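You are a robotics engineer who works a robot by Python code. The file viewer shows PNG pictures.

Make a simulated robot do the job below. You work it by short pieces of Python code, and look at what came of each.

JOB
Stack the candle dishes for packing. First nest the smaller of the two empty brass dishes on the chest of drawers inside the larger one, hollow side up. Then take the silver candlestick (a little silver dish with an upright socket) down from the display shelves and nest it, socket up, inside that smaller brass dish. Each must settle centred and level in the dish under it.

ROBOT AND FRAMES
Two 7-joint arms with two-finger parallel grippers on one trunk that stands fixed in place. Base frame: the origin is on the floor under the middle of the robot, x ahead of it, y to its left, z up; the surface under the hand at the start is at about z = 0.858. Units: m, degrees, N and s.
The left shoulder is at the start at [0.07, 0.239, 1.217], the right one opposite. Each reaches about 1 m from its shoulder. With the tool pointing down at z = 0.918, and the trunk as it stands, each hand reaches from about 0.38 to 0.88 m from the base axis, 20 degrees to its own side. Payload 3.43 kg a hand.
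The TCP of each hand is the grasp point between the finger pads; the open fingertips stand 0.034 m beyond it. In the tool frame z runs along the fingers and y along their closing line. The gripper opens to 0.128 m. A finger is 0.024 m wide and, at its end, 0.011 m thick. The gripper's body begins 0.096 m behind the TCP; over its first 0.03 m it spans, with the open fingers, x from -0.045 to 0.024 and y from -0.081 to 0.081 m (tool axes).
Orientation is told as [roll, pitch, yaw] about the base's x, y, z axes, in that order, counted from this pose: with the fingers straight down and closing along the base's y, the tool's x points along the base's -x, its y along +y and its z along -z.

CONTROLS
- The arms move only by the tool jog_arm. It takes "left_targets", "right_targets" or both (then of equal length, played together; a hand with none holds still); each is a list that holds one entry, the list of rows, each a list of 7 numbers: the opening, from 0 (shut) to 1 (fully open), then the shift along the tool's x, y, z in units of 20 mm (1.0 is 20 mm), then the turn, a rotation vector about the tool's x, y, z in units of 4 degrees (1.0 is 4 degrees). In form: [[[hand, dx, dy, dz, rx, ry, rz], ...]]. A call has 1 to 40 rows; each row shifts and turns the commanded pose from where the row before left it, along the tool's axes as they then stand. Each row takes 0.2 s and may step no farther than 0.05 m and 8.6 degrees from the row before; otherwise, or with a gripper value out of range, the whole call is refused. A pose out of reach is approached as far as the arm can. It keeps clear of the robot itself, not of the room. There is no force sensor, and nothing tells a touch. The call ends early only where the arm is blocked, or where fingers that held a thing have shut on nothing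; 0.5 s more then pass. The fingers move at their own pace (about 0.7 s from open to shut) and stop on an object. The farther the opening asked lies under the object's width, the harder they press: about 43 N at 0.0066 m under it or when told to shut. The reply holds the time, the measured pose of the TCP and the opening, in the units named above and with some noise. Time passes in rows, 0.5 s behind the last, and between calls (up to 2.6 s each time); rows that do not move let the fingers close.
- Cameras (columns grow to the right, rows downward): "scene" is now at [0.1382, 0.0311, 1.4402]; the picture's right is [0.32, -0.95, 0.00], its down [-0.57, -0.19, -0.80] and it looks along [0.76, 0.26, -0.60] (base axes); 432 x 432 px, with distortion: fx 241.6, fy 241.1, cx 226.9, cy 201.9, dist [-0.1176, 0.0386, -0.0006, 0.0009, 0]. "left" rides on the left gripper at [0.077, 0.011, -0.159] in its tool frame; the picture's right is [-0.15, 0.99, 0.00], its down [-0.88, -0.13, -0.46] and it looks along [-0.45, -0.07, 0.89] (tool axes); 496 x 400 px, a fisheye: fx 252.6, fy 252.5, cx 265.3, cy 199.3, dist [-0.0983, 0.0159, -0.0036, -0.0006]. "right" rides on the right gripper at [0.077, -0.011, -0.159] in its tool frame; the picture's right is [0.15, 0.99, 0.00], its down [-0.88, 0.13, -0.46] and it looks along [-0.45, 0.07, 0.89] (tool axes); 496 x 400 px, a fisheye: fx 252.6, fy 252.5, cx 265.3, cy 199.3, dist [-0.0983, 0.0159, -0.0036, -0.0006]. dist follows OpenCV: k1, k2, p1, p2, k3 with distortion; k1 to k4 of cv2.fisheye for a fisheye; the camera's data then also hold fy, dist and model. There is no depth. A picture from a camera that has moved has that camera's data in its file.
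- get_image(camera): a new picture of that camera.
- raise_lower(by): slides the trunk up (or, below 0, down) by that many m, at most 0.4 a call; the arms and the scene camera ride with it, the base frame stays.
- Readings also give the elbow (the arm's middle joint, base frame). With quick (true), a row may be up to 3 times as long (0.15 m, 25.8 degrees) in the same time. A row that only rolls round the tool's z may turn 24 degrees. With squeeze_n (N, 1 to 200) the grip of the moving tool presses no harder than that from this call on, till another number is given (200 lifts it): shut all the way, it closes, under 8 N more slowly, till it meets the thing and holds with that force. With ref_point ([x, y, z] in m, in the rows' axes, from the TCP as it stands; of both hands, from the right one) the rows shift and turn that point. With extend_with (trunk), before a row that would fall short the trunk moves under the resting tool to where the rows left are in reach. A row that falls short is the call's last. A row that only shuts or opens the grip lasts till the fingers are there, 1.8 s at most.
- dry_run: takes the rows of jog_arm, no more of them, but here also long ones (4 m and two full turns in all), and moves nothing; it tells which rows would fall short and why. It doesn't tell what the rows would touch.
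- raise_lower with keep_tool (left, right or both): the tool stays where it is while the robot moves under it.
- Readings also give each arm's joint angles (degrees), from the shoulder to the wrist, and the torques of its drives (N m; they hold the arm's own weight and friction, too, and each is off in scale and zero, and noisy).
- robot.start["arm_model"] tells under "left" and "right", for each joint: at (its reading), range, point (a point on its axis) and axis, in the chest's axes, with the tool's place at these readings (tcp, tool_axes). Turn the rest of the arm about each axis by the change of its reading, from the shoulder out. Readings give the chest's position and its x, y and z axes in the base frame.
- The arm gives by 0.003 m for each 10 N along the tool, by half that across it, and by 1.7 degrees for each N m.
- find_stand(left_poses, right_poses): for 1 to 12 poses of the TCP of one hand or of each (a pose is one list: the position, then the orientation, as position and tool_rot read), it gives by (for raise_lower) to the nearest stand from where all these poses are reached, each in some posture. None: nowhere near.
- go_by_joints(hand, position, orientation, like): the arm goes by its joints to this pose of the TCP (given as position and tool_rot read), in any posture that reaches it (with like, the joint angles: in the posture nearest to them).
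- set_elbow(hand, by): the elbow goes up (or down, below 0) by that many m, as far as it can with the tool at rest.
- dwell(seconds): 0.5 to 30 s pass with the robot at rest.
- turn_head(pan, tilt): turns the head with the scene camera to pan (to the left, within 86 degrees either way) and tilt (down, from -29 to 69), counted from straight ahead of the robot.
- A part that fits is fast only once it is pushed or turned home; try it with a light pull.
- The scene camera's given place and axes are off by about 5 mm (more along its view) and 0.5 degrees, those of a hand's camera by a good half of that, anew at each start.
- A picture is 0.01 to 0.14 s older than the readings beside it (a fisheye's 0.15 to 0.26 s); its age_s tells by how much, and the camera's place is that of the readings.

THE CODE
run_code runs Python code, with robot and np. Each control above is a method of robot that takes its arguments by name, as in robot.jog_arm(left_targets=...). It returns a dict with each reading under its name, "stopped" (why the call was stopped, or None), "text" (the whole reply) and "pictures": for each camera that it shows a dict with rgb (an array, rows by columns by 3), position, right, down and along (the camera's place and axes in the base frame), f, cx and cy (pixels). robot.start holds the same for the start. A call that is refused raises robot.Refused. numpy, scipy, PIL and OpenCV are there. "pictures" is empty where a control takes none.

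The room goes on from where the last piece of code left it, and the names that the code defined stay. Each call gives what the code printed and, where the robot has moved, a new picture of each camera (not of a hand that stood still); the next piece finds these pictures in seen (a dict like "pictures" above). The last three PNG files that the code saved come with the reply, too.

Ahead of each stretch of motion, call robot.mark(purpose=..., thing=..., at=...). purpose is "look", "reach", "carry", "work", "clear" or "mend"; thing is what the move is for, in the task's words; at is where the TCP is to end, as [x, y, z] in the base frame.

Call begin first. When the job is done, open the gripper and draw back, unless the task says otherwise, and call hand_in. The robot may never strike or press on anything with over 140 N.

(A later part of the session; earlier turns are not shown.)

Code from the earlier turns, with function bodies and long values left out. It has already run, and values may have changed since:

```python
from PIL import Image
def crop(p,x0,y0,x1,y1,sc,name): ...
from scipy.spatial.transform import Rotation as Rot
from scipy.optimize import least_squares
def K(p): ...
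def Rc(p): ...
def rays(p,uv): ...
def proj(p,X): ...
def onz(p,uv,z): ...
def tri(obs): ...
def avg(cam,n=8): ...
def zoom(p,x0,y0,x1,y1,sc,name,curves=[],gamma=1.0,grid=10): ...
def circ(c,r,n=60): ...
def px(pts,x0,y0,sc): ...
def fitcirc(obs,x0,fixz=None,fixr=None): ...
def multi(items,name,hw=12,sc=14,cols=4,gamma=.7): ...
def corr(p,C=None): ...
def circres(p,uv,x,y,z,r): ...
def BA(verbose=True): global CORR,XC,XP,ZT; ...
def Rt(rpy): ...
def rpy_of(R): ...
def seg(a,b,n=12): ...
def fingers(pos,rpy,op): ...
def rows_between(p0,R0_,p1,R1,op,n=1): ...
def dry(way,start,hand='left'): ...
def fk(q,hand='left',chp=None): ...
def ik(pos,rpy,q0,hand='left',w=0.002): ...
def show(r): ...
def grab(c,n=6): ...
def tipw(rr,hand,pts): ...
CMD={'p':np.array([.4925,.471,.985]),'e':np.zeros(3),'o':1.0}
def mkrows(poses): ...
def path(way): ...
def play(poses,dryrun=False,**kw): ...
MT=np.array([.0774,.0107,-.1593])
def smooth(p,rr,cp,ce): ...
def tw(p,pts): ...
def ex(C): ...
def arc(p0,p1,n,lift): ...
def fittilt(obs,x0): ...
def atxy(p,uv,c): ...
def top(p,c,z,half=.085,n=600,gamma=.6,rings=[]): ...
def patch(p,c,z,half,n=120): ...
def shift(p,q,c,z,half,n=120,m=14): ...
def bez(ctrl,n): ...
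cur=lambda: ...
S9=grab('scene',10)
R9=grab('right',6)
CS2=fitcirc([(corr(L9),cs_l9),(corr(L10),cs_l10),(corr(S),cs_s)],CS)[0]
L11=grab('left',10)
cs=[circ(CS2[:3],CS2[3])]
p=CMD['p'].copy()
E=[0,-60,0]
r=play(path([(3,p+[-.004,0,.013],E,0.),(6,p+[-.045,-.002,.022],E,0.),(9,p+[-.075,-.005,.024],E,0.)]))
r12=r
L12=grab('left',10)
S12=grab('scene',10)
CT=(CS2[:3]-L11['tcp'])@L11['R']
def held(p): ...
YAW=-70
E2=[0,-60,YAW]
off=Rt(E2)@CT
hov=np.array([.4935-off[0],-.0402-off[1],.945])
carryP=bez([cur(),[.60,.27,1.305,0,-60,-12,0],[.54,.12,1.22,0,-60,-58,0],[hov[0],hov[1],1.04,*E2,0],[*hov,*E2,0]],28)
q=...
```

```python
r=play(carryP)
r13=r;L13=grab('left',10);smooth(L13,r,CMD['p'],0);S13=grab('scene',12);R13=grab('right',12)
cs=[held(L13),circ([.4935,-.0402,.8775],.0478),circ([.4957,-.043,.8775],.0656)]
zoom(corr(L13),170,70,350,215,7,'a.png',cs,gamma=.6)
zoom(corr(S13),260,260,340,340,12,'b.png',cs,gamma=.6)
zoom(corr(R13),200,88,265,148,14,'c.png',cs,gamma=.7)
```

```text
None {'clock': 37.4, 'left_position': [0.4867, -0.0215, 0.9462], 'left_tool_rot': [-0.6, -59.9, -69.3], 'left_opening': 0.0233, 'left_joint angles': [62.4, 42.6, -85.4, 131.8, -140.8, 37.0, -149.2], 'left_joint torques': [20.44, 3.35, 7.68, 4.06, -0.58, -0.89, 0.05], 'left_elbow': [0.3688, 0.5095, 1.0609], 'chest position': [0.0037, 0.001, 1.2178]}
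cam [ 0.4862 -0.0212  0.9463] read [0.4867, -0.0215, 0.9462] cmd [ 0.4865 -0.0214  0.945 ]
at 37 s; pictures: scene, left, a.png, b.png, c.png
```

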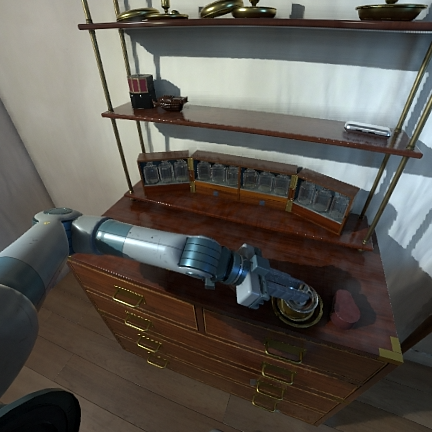

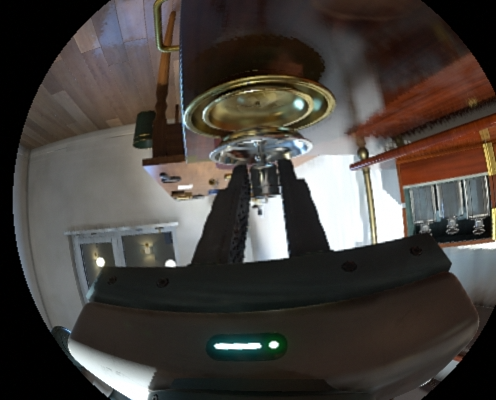

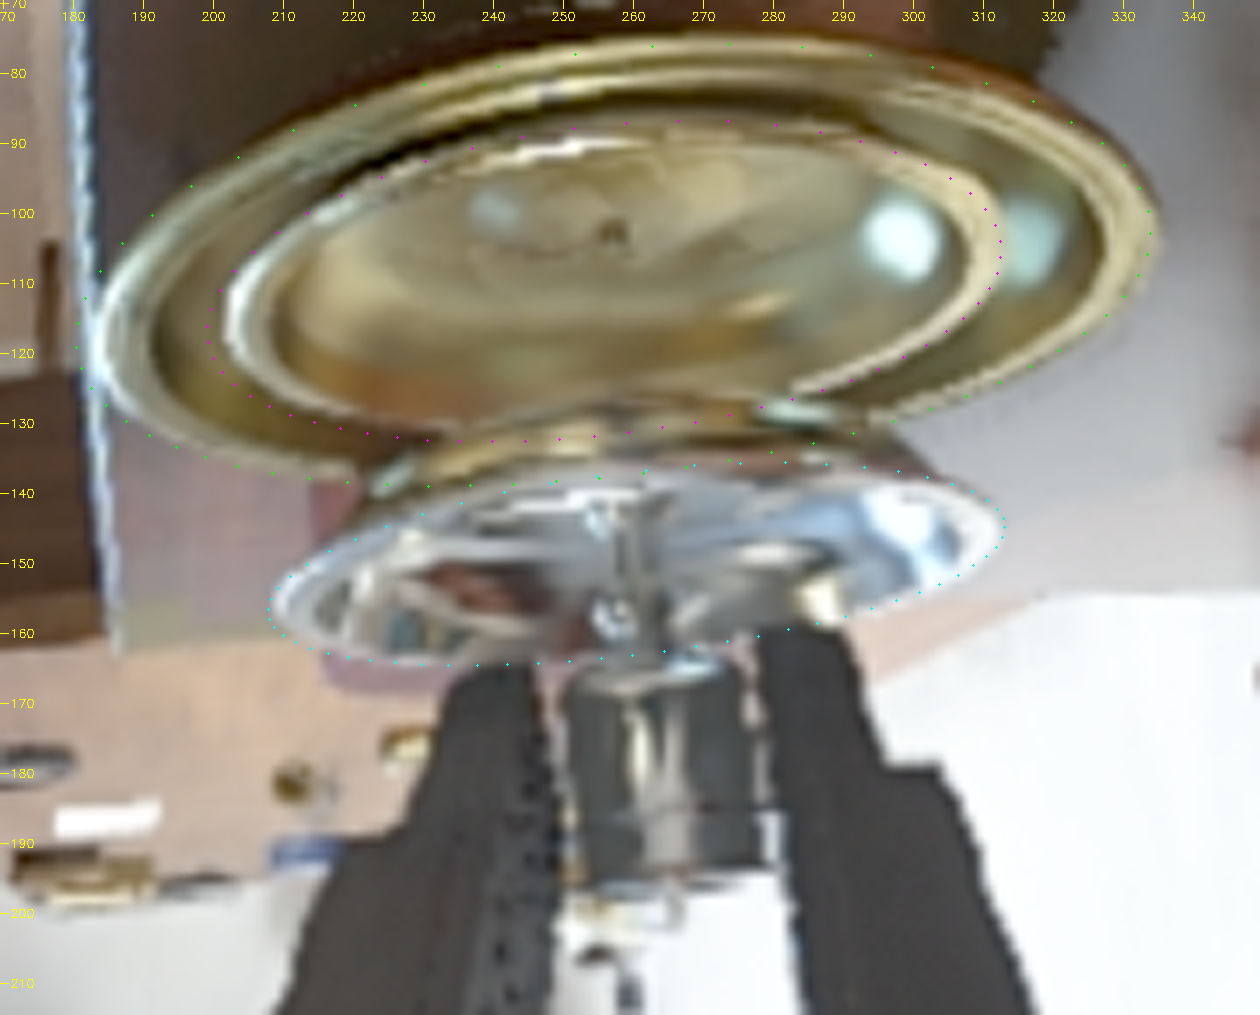

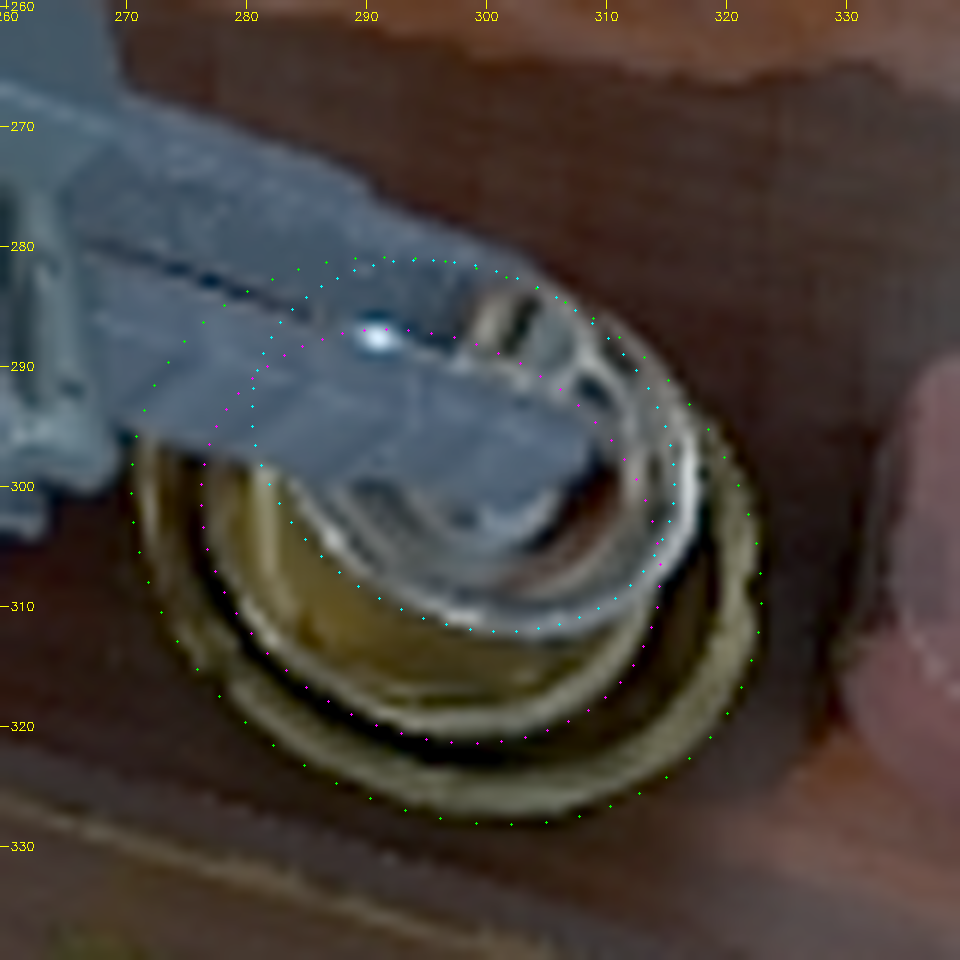

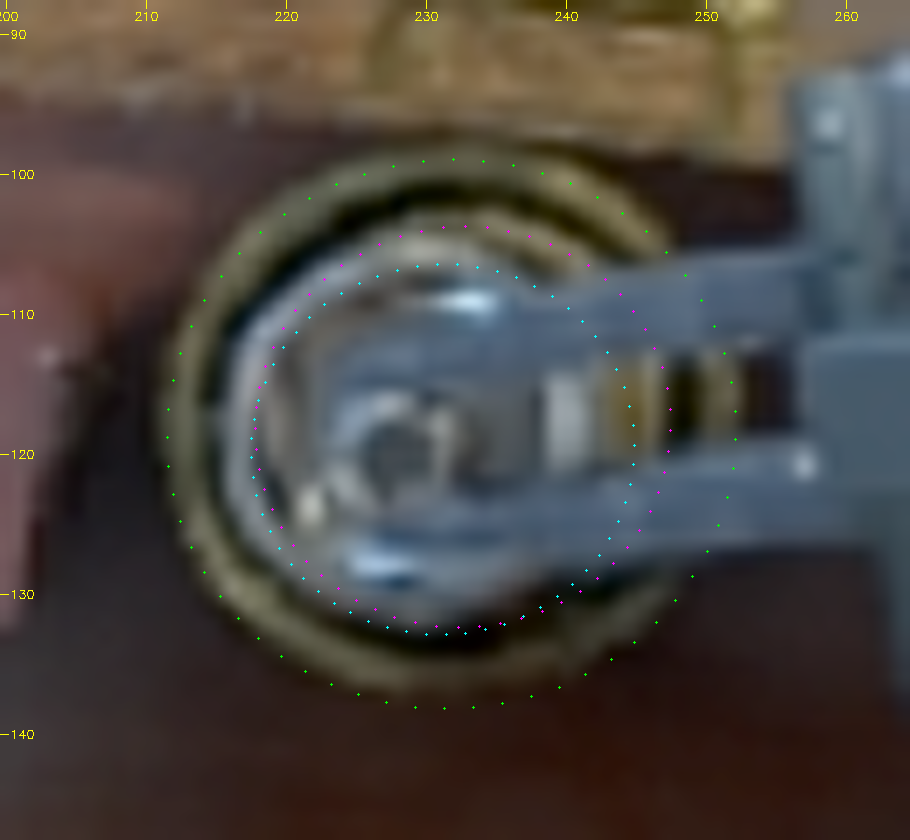

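```python
O={'cs':[('L',px([(272,612),(290,575),(350,540),(450,502),(560,478),(700,464),(820,464),(930,477),(985,497),(1004,527),(980,568),(910,602),(850,619),(420,664),(330,653)],170,70,7)),
         ('S',px([(300,515),(335,560),(400,610),(470,634),(540,640),(610,620),(665,580),(697,520),(702,450),(680,385),(635,330)],260,260,12)),
         ('R',px([(223,440),(235,360),(275,295),(345,250),(430,234),(240,520),(290,585),(370,622),(440,628),(592,420)],200,88,14))],
   'sm':[('L',px([(222,325),(240,275),(300,222),(400,172),(520,138),(660,120),(780,120),(880,142),(960,180),(1003,245),(980,310),(900,363),(800,398),(400,430),(300,408),(245,370)],170,70,7)),
         ('S',px([(198,480),(208,555),(245,635),(320,700),(420,737),(500,738),(580,705),(635,635)],260,260,12)),
         ('R',px([(440,212),(520,218),(590,258),(668,400)],200,88,14))],
   'lg':[('L',px([(88,340),(115,270),(190,195),(300,130),(440,78),(600,45),(740,35),(880,48),(1000,85),(1100,145),(1158,235),(1130,305),(1040,365),(920,412),(330,477),(230,462),(140,425)],170,70,7)),
         ('S',px([(133,470),(145,565),(200,675),(300,760),(420,808),(540,814),(650,773),(725,695),(758,600),(748,490)],260,260,12)),
         ('R',px([(450,138),(570,160),(665,235),(746,400),(650,615),(550,675),(440,697),(310,668),(200,570),(158,420),(195,275),(300,172)],200,88,14))]}
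def local(O,pics,init,tilt=False):
    names=list(O);cams=list(pics);base={k:corr(pics[k]) for k in cams}
    def res(v):
        out=[];P={}
        for i,k in enumerate(cams):
            d=v[6*len(names)+3*i:][:3];q=dict(base[k]);q['position']=q['position']+d;P[k]=q
            out+=list(d/(.0003 if k=='L' else .003))
        for i,n in enumerate(names):
            w=v[6*i:6*i+6];R=Rot.from_rotvec([w[4],w[5],0]).as_matrix()
            out+=list(w[4:]/(.2 if tilt else .003))
            if n in('sm','lg'): out.append((w[3]-init[n][3])/.0004)
            for k,uv in O[n]:
                p=P[k];q=dict(p);q['position']=R.T@(p['position']-w[:3]);q['right'],q['down'],q['along']=(R.T@Rc(p)).T
                out+=list(circres(q,uv,0,0,0,w[3])/(.8 if k=='L' else .4))
        return out
    v0=np.r_[np.concatenate([np.r_[init[n],0,0] for n in names]),np.zeros(3*len(cams))]
    r=least_squares(res,v0,x_scale=.01)
    for i,n in enumerate(names): print(n,r.x[6*i:6*i+4].round(4),np.degrees(r.x[6*i+4:6*i+6]).round(1))
    print('cam shifts',r.x[6*len(names):].round(4),'rms',np.sqrt(np.mean(r.fun**2)).round(2))
    return {n:r.x[6*i:6*i+6] for i,n in enumerate(names)}
init={'cs':[.494,-.044,.912,.043],'sm':[.4935,-.0402,.8775,.0477],'lg':[.4957,-.043,.8775,.0656]}
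F1=local(O,{'L':L13,'S':S13,'R':R13},init);F2=local(O,{'L':L13,'S':S13,'R':R13},init,True)
print('model',L13['tcp']+L13['R']@CT)
```

```text
cs [ 0.4956 -0.0468  0.9103  0.0438] [-0.1 -0.1]
sm [ 0.4949 -0.041   0.8766  0.0477] [ 0.  -0.1]
lg [ 0.4974 -0.0442  0.8768  0.066 ] [-0.1 -0. ]
cam shifts [-0.0001  0.      0.     -0.0003 -0.0019  0.0005  0.0056  0.0003 -0.0024] rms 0.76
cs [ 0.4958 -0.0474  0.9103  0.0437] [-0.6 -0.7]
sm [ 0.4952 -0.0415  0.8764  0.0477] [-0.  -0.7]
lg [ 0.4976 -0.0448  0.8767  0.066 ] [-0.6 -0.2]
cam shifts [-0.0001  0.      0.     -0.0005 -0.0024  0.001   0.0058 -0.0003 -0.0026] rms 0.71
model [ 0.4933 -0.0402  0.912 ]
at 37 s; pictures: none, as the robot has not moved
```

```python
tgt=CMD['p']+[-.0004,.0054,0];tgt[2]=.9143
r=play(path([(4,[tgt[0],tgt[1],.925],E2,0.),(8,tgt,E2,0.)]))
r14=r;L14=grab('left',10);smooth(L14,r,CMD['p'],0);S14=grab('scene',12);R14=grab('right',12)
def views(Lp,Sp,Rp,cs):
    zoom(corr(Lp),170,100,350,205,7,'a.png',cs,gamma=.7)
    zoom(corr(Sp),260,265,340,340,12,'b.png',cs,gamma=.6)
    zoom(corr(Rp),200,88,265,148,14,'c.png',[],gamma=.7)
cs=[circ(F1['cs'][:3]+L14['tcp']-L13['tcp'],F1['cs'][3]),circ(F1['sm'][:3],F1['sm'][3]),circ(F1['lg'][:3],F1['lg'][3])]
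views(L14,S14,R14,cs)
```

```text
None {'clock': 39.5, 'left_position': [0.4851, -0.0157, 0.9156], 'left_tool_rot': [-0.6, -60.1, -69.3], 'left_opening': 0.0233, 'left_joint angles': [59.1, 43.2, -86.4, 129.7, -143.2, 34.0, -151.0], 'left_joint torques': [20.06, 4.09, 6.56, 3.13, -0.29, -0.46, -0.06], 'left_elbow': [0.3564, 0.5073, 1.0441], 'chest position': [0.0032, 0.0011, 1.2178]}
cam [ 0.4843 -0.0172  0.9166] read [0.4851, -0.0157, 0.9156] cmd [ 0.4861 -0.016   0.9143]
at 39 s; pictures: scene, left, a.png, b.png, c.png
```

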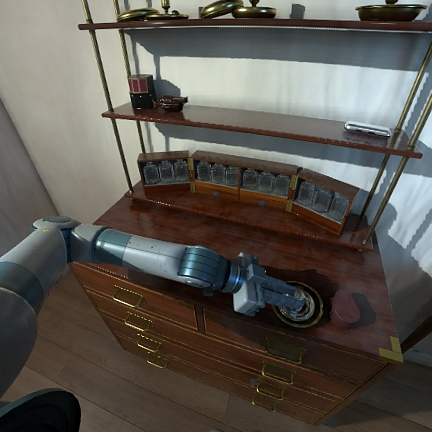

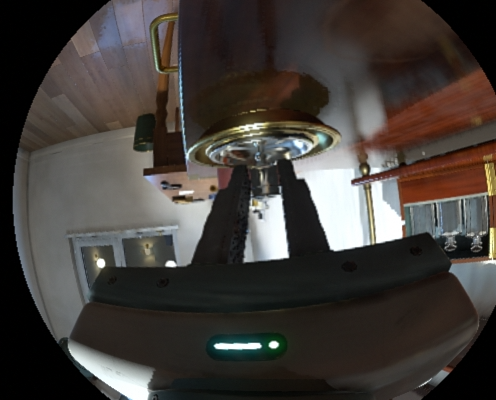

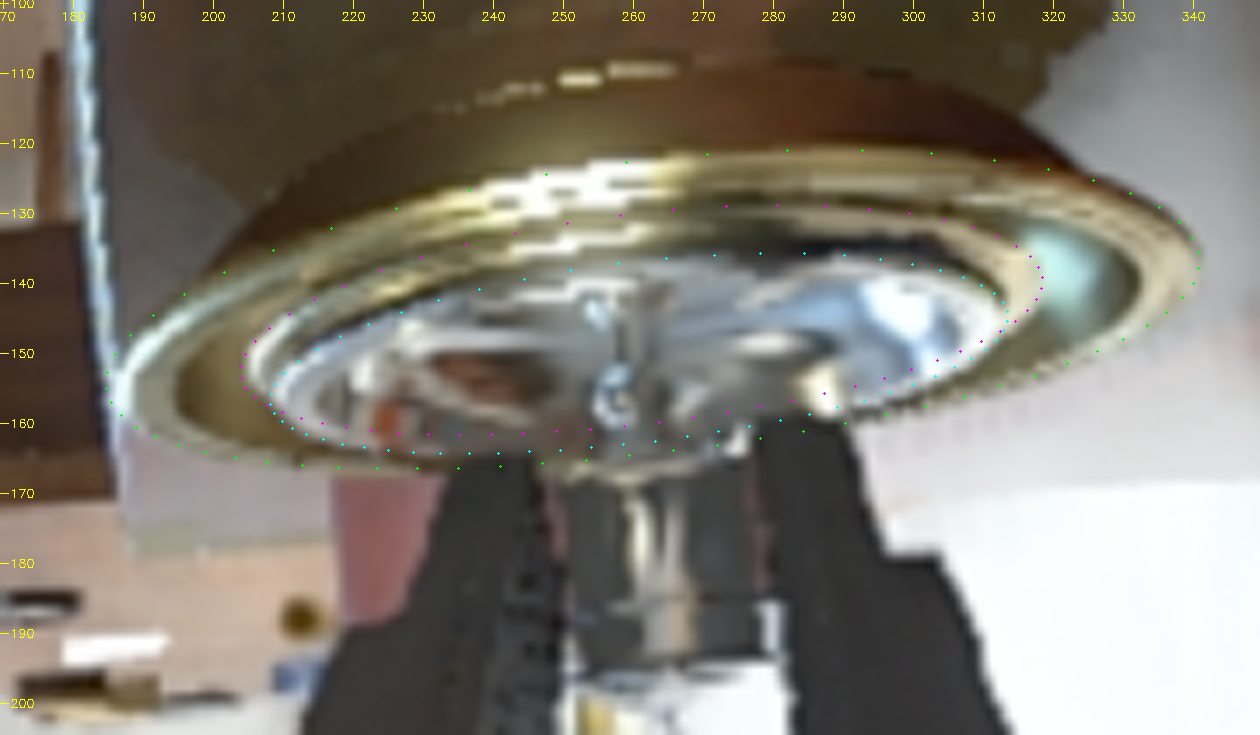

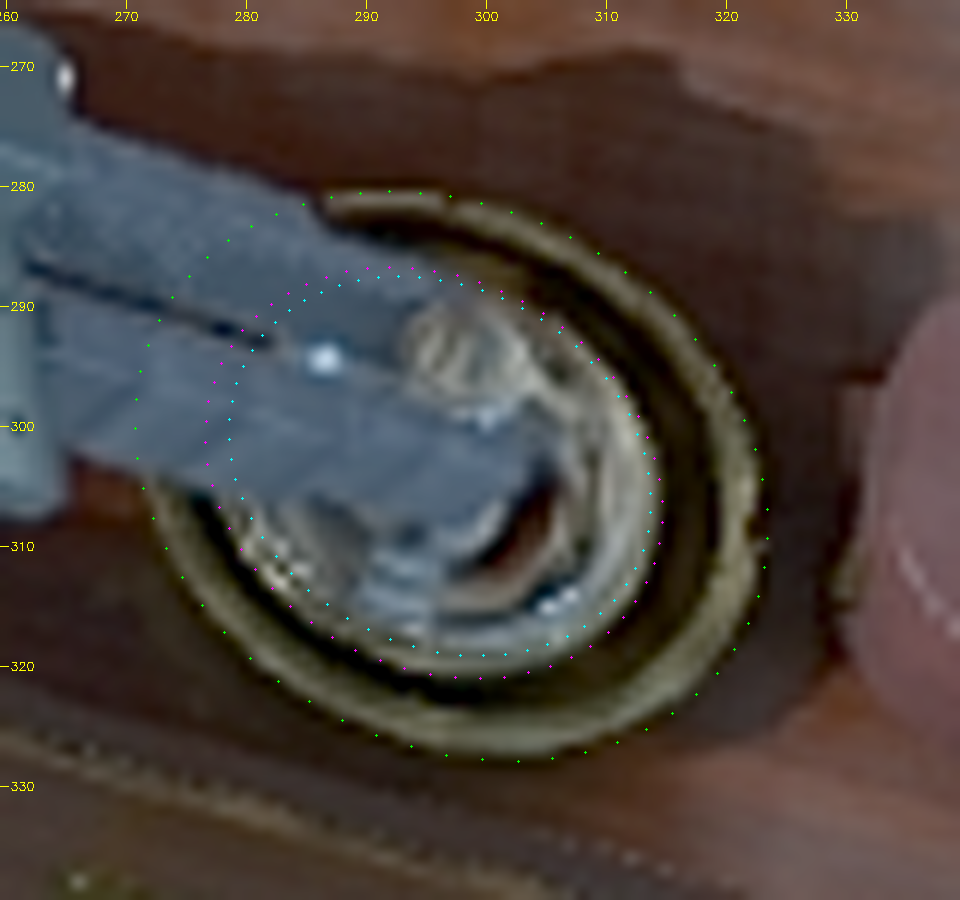

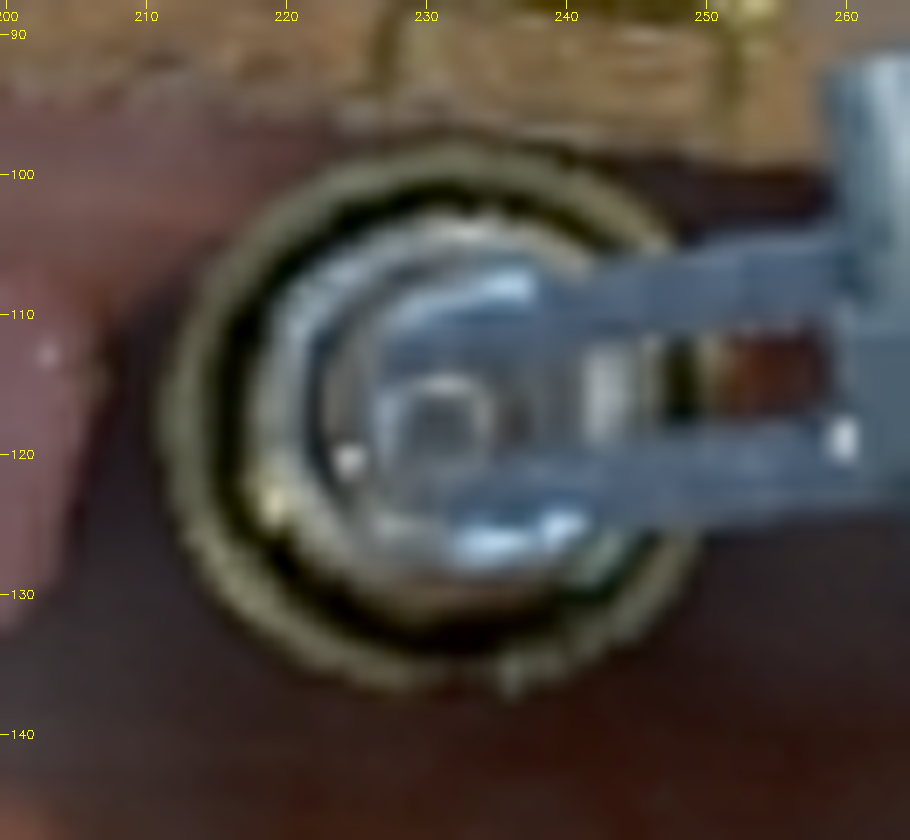

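```python
tgt=CMD['p']+[.004,-.0036,0]
r=play(path([(4,tgt,E2,0.)]))
r15=r;L15=grab('left',10);smooth(L15,r,CMD['p'],0);S15=grab('scene',12);R15=grab('right',12)
cs=[circ(F1['cs'][:3]+L15['tcp']-L13['tcp'],F1['cs'][3]),circ(F1['sm'][:3],F1['sm'][3]),circ(F1['lg'][:3],F1['lg'][3])]
views(L15,S15,R15,cs)
```

```text
None {'clock': 40.7, 'left_position': [0.4889, -0.0203, 0.9162], 'left_tool_rot': [0.1, -60.2, -70.0], 'left_opening': 0.0233, 'left_joint angles': [59.3, 42.6, -86.4, 129.0, -143.1, 33.8, -151.3], 'left_joint torques': [20.03, 3.65, 6.72, 2.95, -0.33, -0.19, -0.05], 'left_elbow': [0.3601, 0.5096, 1.0471], 'chest position': [0.0051, 0.001, 1.2165]}
cam [ 0.4894 -0.0203  0.9175] read [0.4889, -0.0203, 0.9162] cmd [ 0.4901 -0.0196  0.9143]
at 41 s; pictures: scene, left, a.png, b.png, c.png
```

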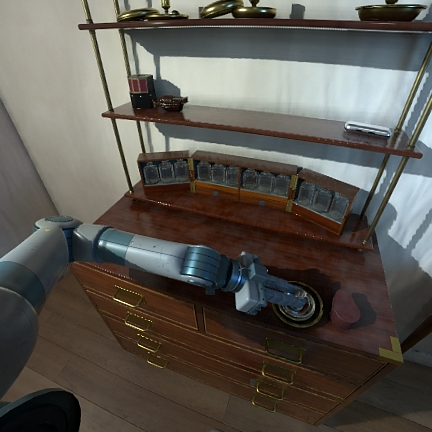

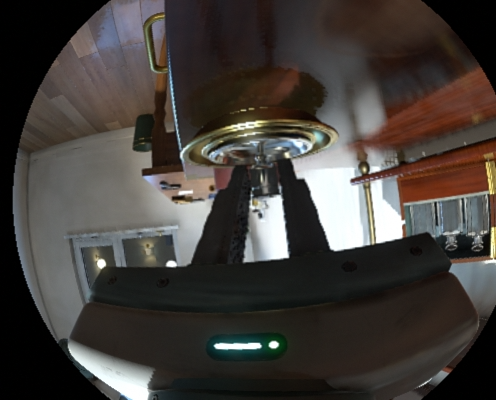

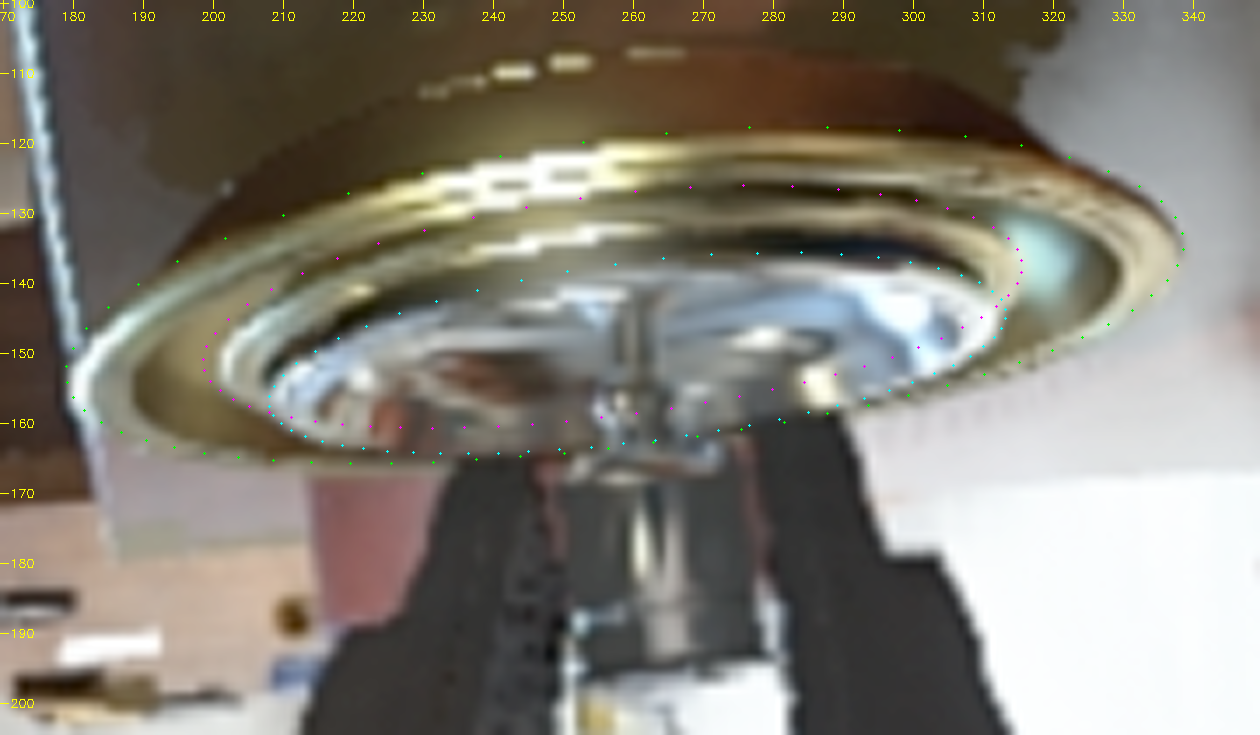

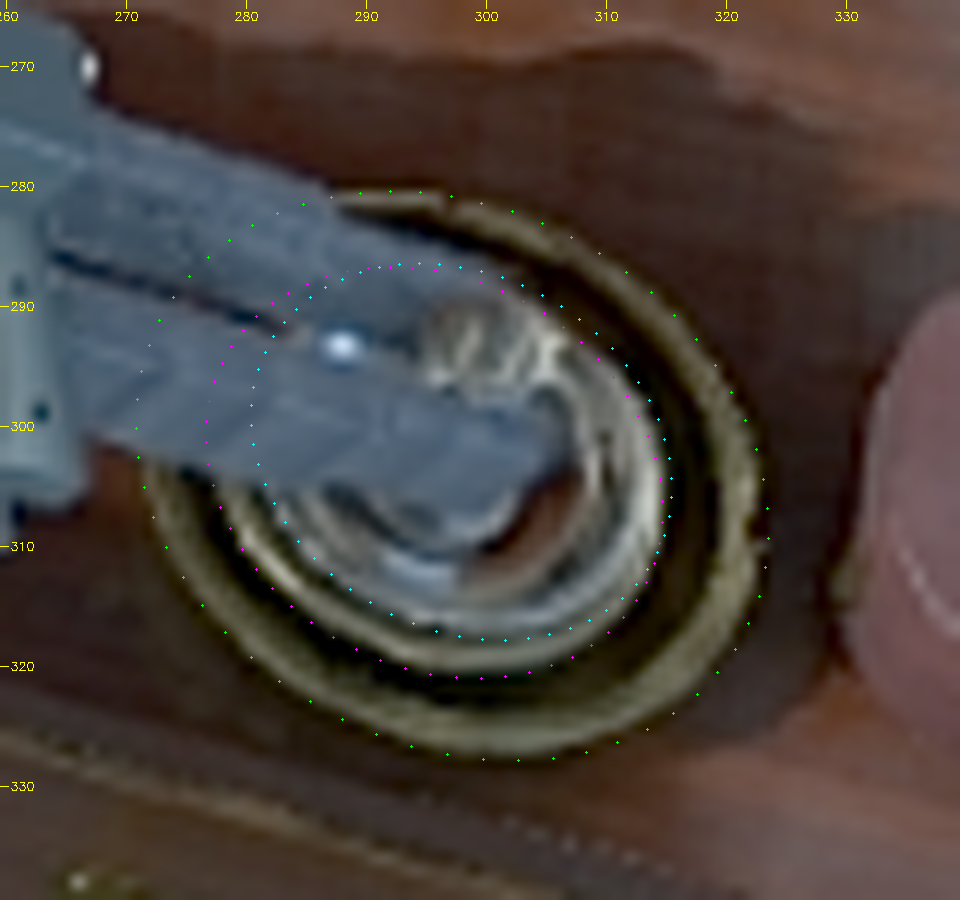

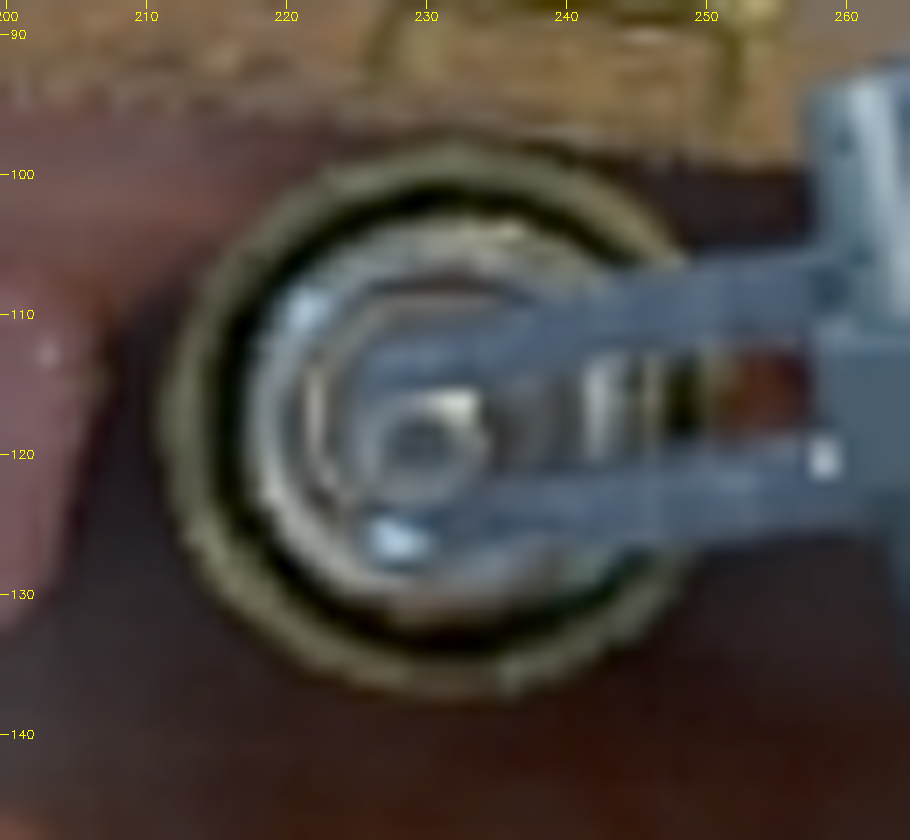

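```python
c=[.4965,-.0435]
Image.fromarray(np.vstack([np.hstack([top(p,c,.878,half=.075,n=500) for p in row]) for row in [[S9,S14,S15],[R9,R14,R15]]])).save('a.png')
O15={'cs':[('L',px([(270,400),(285,367),(350,328),(450,293),(560,272),(700,260),(820,256),(930,268),(985,290),(1001,318),(980,358),(910,392),(330,440)],170,100,7)),
         ('S',px([(275,495),(305,555),(370,608),(440,633),(510,638),(580,618),(635,570),(664,490),(650,405)],260,265,12))],
   'sm':[('L',px([(218,365),(235,325),(300,285),(400,248),(520,222),(660,206),(780,203),(880,208),(960,222),(1021,268),(240,398)],170,100,7)),
         ('S',px([(213,490),(250,572),(320,635),(420,672),(500,673),(580,645),(640,580),(668,490)],260,265,12))],
   'lg':[('L',px([(68,385),(90,335),(160,280),(280,218),(420,175),(600,142),(760,131),(900,135),(1020,150),(1130,188),(1184,245),(1160,292),(1080,340),(950,385),(330,470),(220,458),(120,432)],170,100,7)),
         ('S',px([(137,470),(160,550),(205,620),(300,703),(420,750),(540,755),(650,714),(725,637),(760,540),(745,420),(692,335),(600,255),(500,208),(390,188)],260,265,12))]}
init={'cs':[.497,-.044,.881,.0438],'sm':[.495,-.042,.8775,.0477],'lg':[.497,-.044,.8775,.0656]}
F3=local(O15,{'L':L15,'S':S15},init,True)
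```

```text
cs [ 0.499  -0.0464  0.8806  0.0435] [-0.5 -1.2]
sm [ 0.4961 -0.0422  0.8776  0.0478] [ 0.2 -1.3]
lg [ 0.4977 -0.0444  0.8774  0.0657] [-0.4 -0.1]
cam shifts [-0.      0.      0.      0.0012 -0.0021 -0.0012] rms 0.56
at 41 s; pictures: a.png
```

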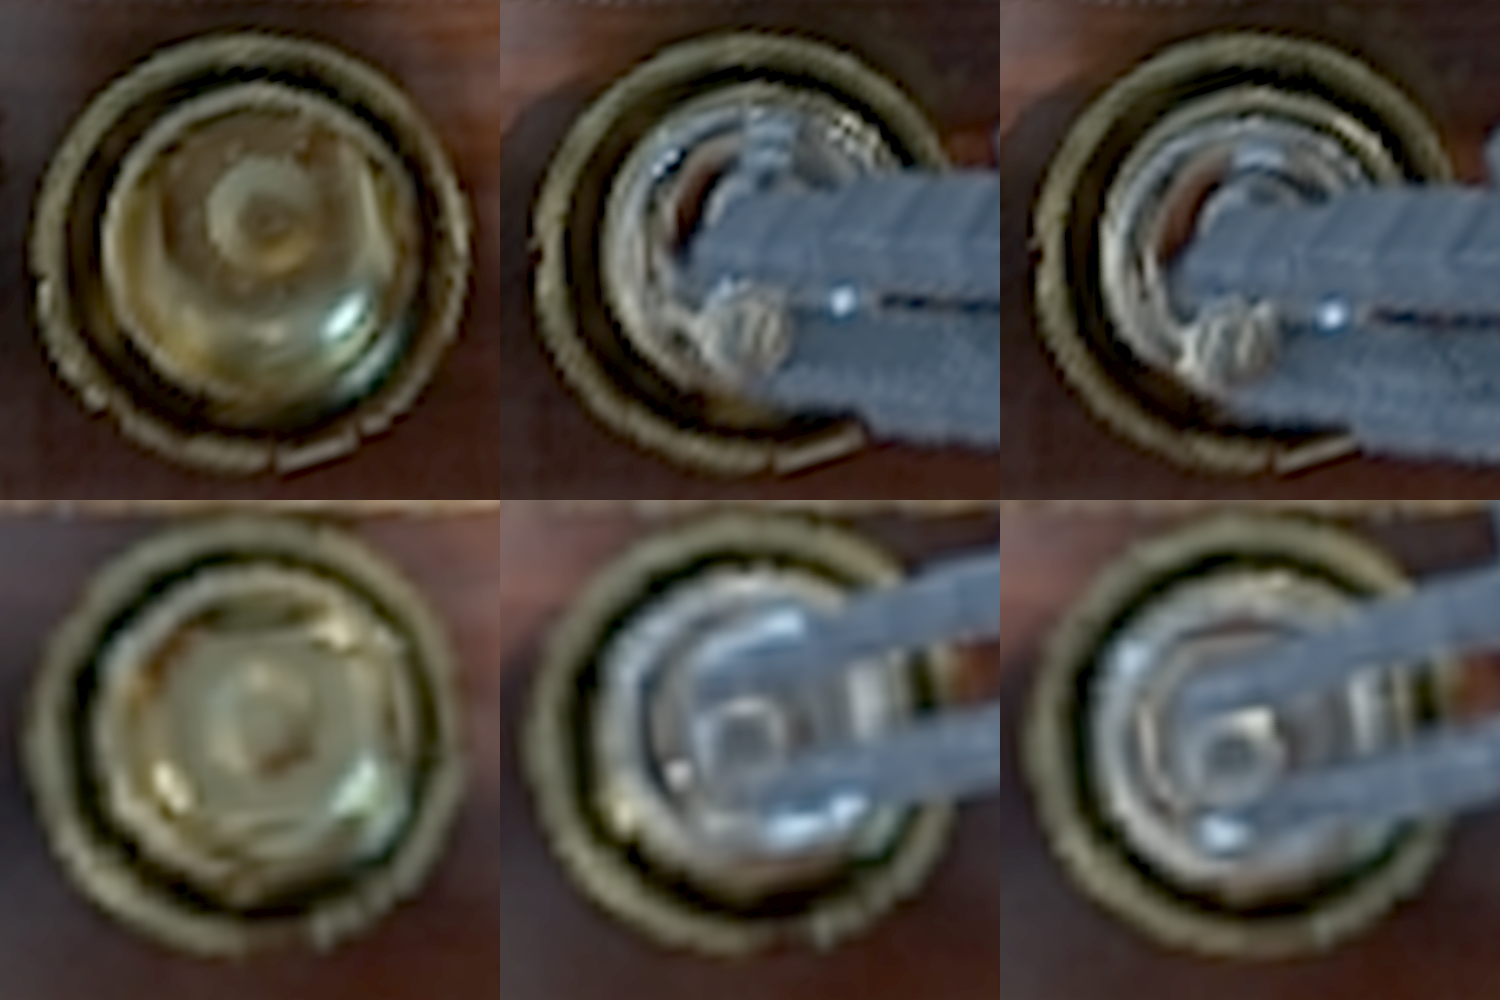

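```python
p=CMD['p'].copy();u=np.array([.59,-.81,0])
r=play(path([(2,p+u*.0022+[0,0,.0006],E2,0.),(3,p+u*.0022+[0,0,.0012],E2,0.),(6,p-u*.0022+[0,0,.0022],E2,0.),(8,p-u*.0022+[0,0,.0003],E2,0.)]))
r16=r;L16=grab('left',10);smooth(L16,r,CMD['p'],0);S16=grab('scene',12);R16=grab('right',12)
views(L16,S16,R16,[])
```

```text
None {'clock': 43.0, 'left_position': [0.4893, -0.0185, 0.9148], 'left_tool_rot': [0.2, -60.2, -70.1], 'left_opening': 0.0233, 'left_joint angles': [59.1, 42.8, -86.3, 129.2, -143.4, 34.0, -151.3], 'left_joint torques': [18.87, 4.07, 6.84, 3.24, -0.2, -0.6, -0.02], 'left_elbow': [0.3607, 0.5065, 1.0455], 'chest position': [0.0055, 0.0009, 1.2165]}
cam [ 0.4883 -0.0183  0.9175] read [0.4893, -0.0185, 0.9148] cmd [ 0.4888 -0.0178  0.9146]
at 43 s; pictures: scene, a.png, b.png, c.png
```

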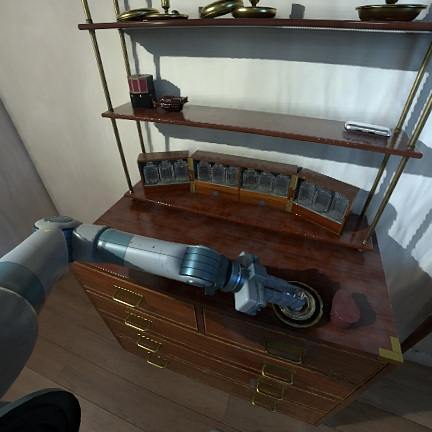

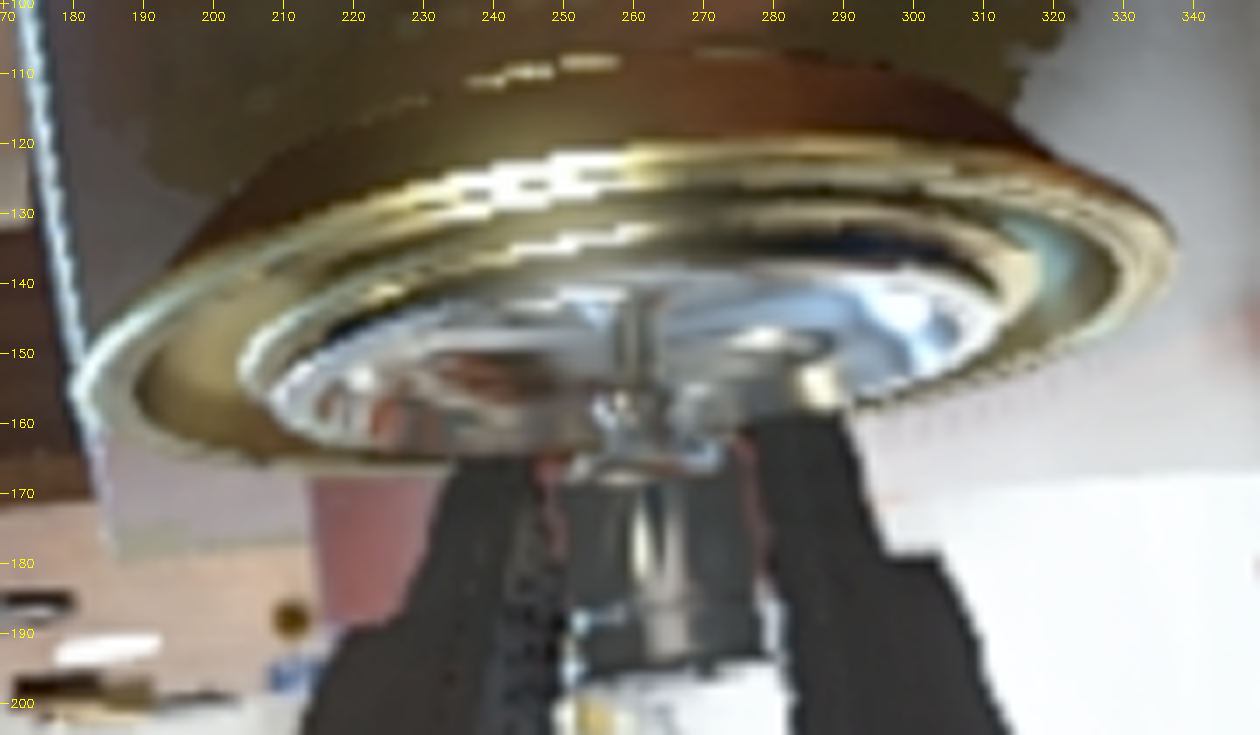

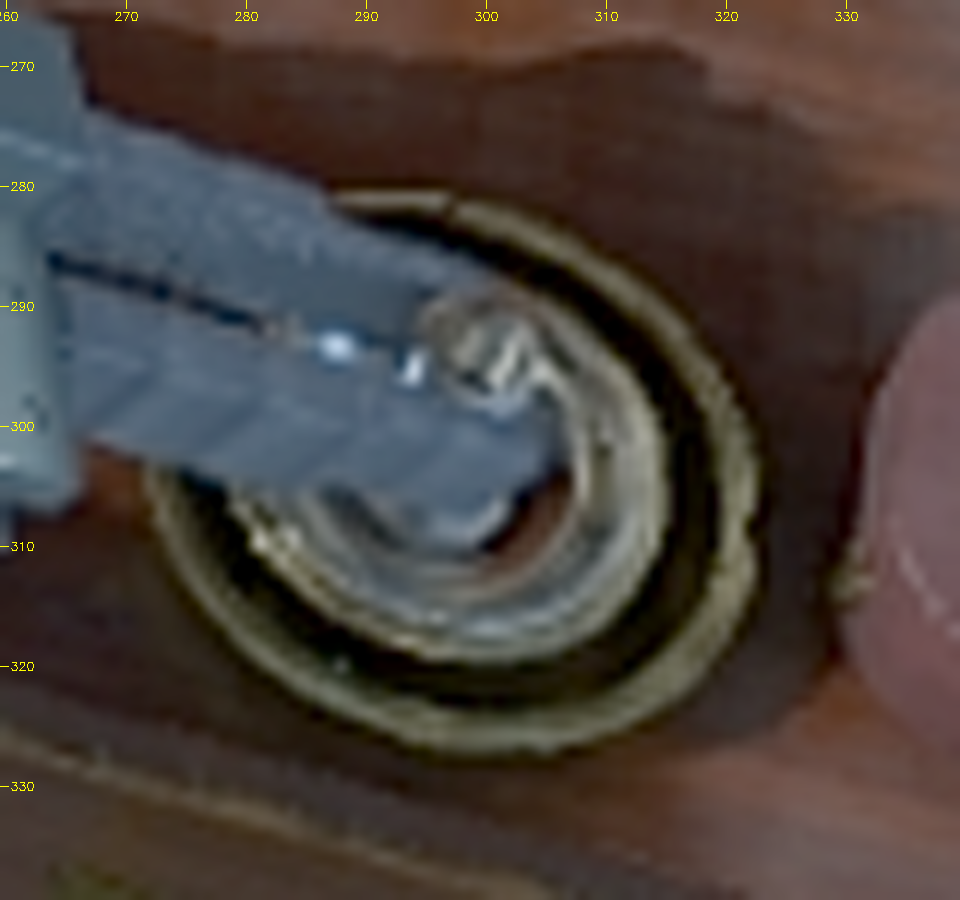

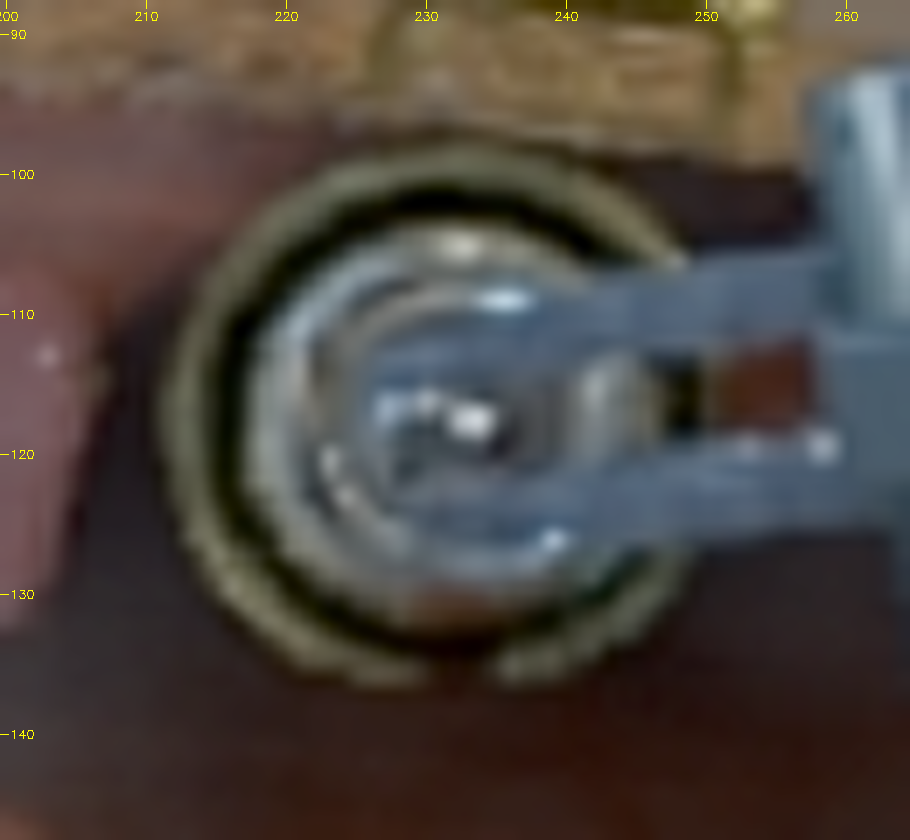

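```python
p=CMD['p'].copy();zt_=Rt(E2)[:,2]
end=p-zt_*.13+[0,0,.075]
robot.mark(purpose='clear',thing='silver candlestick',at=list(map(float,end)))
r=play(path([(1,p,E2,.030/.128),(4,p,E2,.046/.128),(5,p,E2,.046/.128),(8,p-zt_*.025+[0,0,.012],E2,.06/.128),(16,end,E2,.09/.128)]))
r17=r;L17=grab('left',10);smooth(L17,r,CMD['p'],0);S17=grab('scene',12);R17=grab('right',12)
uv=proj(corr(L17),[.497,-.044,.88])[0].astype(int);print(uv)
X0,Y0=uv[0]-60,uv[1]-45
zoom(corr(L17),X0,Y0,X0+120,Y0+90,10,'a.png',[],gamma=.7)
zoom(corr(S17),260,265,340,340,12,'b.png',[],gamma=.6)
zoom(corr(R17),200,88,265,148,14,'c.png',[],gamma=.7)
```

```text
None {'clock': 47.1, 'left_position': [0.4504, 0.0884, 1.0539], 'left_tool_rot': [-0.3, -60.1, -69.7], 'left_opening': 0.0904, 'left_joint angles': [79.7, 62.8, -87.4, 143.8, -116.4, 31.6, -158.7], 'left_joint torques': [17.2, 2.44, 6.92, 1.31, -0.23, -0.91, 0.06], 'left_elbow': [0.2937, 0.6033, 1.1775], 'chest position': [0.0026, 0.0018, 1.2167]}
cam [0.4517 0.0864 1.0549] read [0.4504, 0.0884, 1.0539] cmd [0.4503 0.088  1.0546]
[255  79]
at 47 s; pictures: scene, left, a.png, b.png, c.png
```

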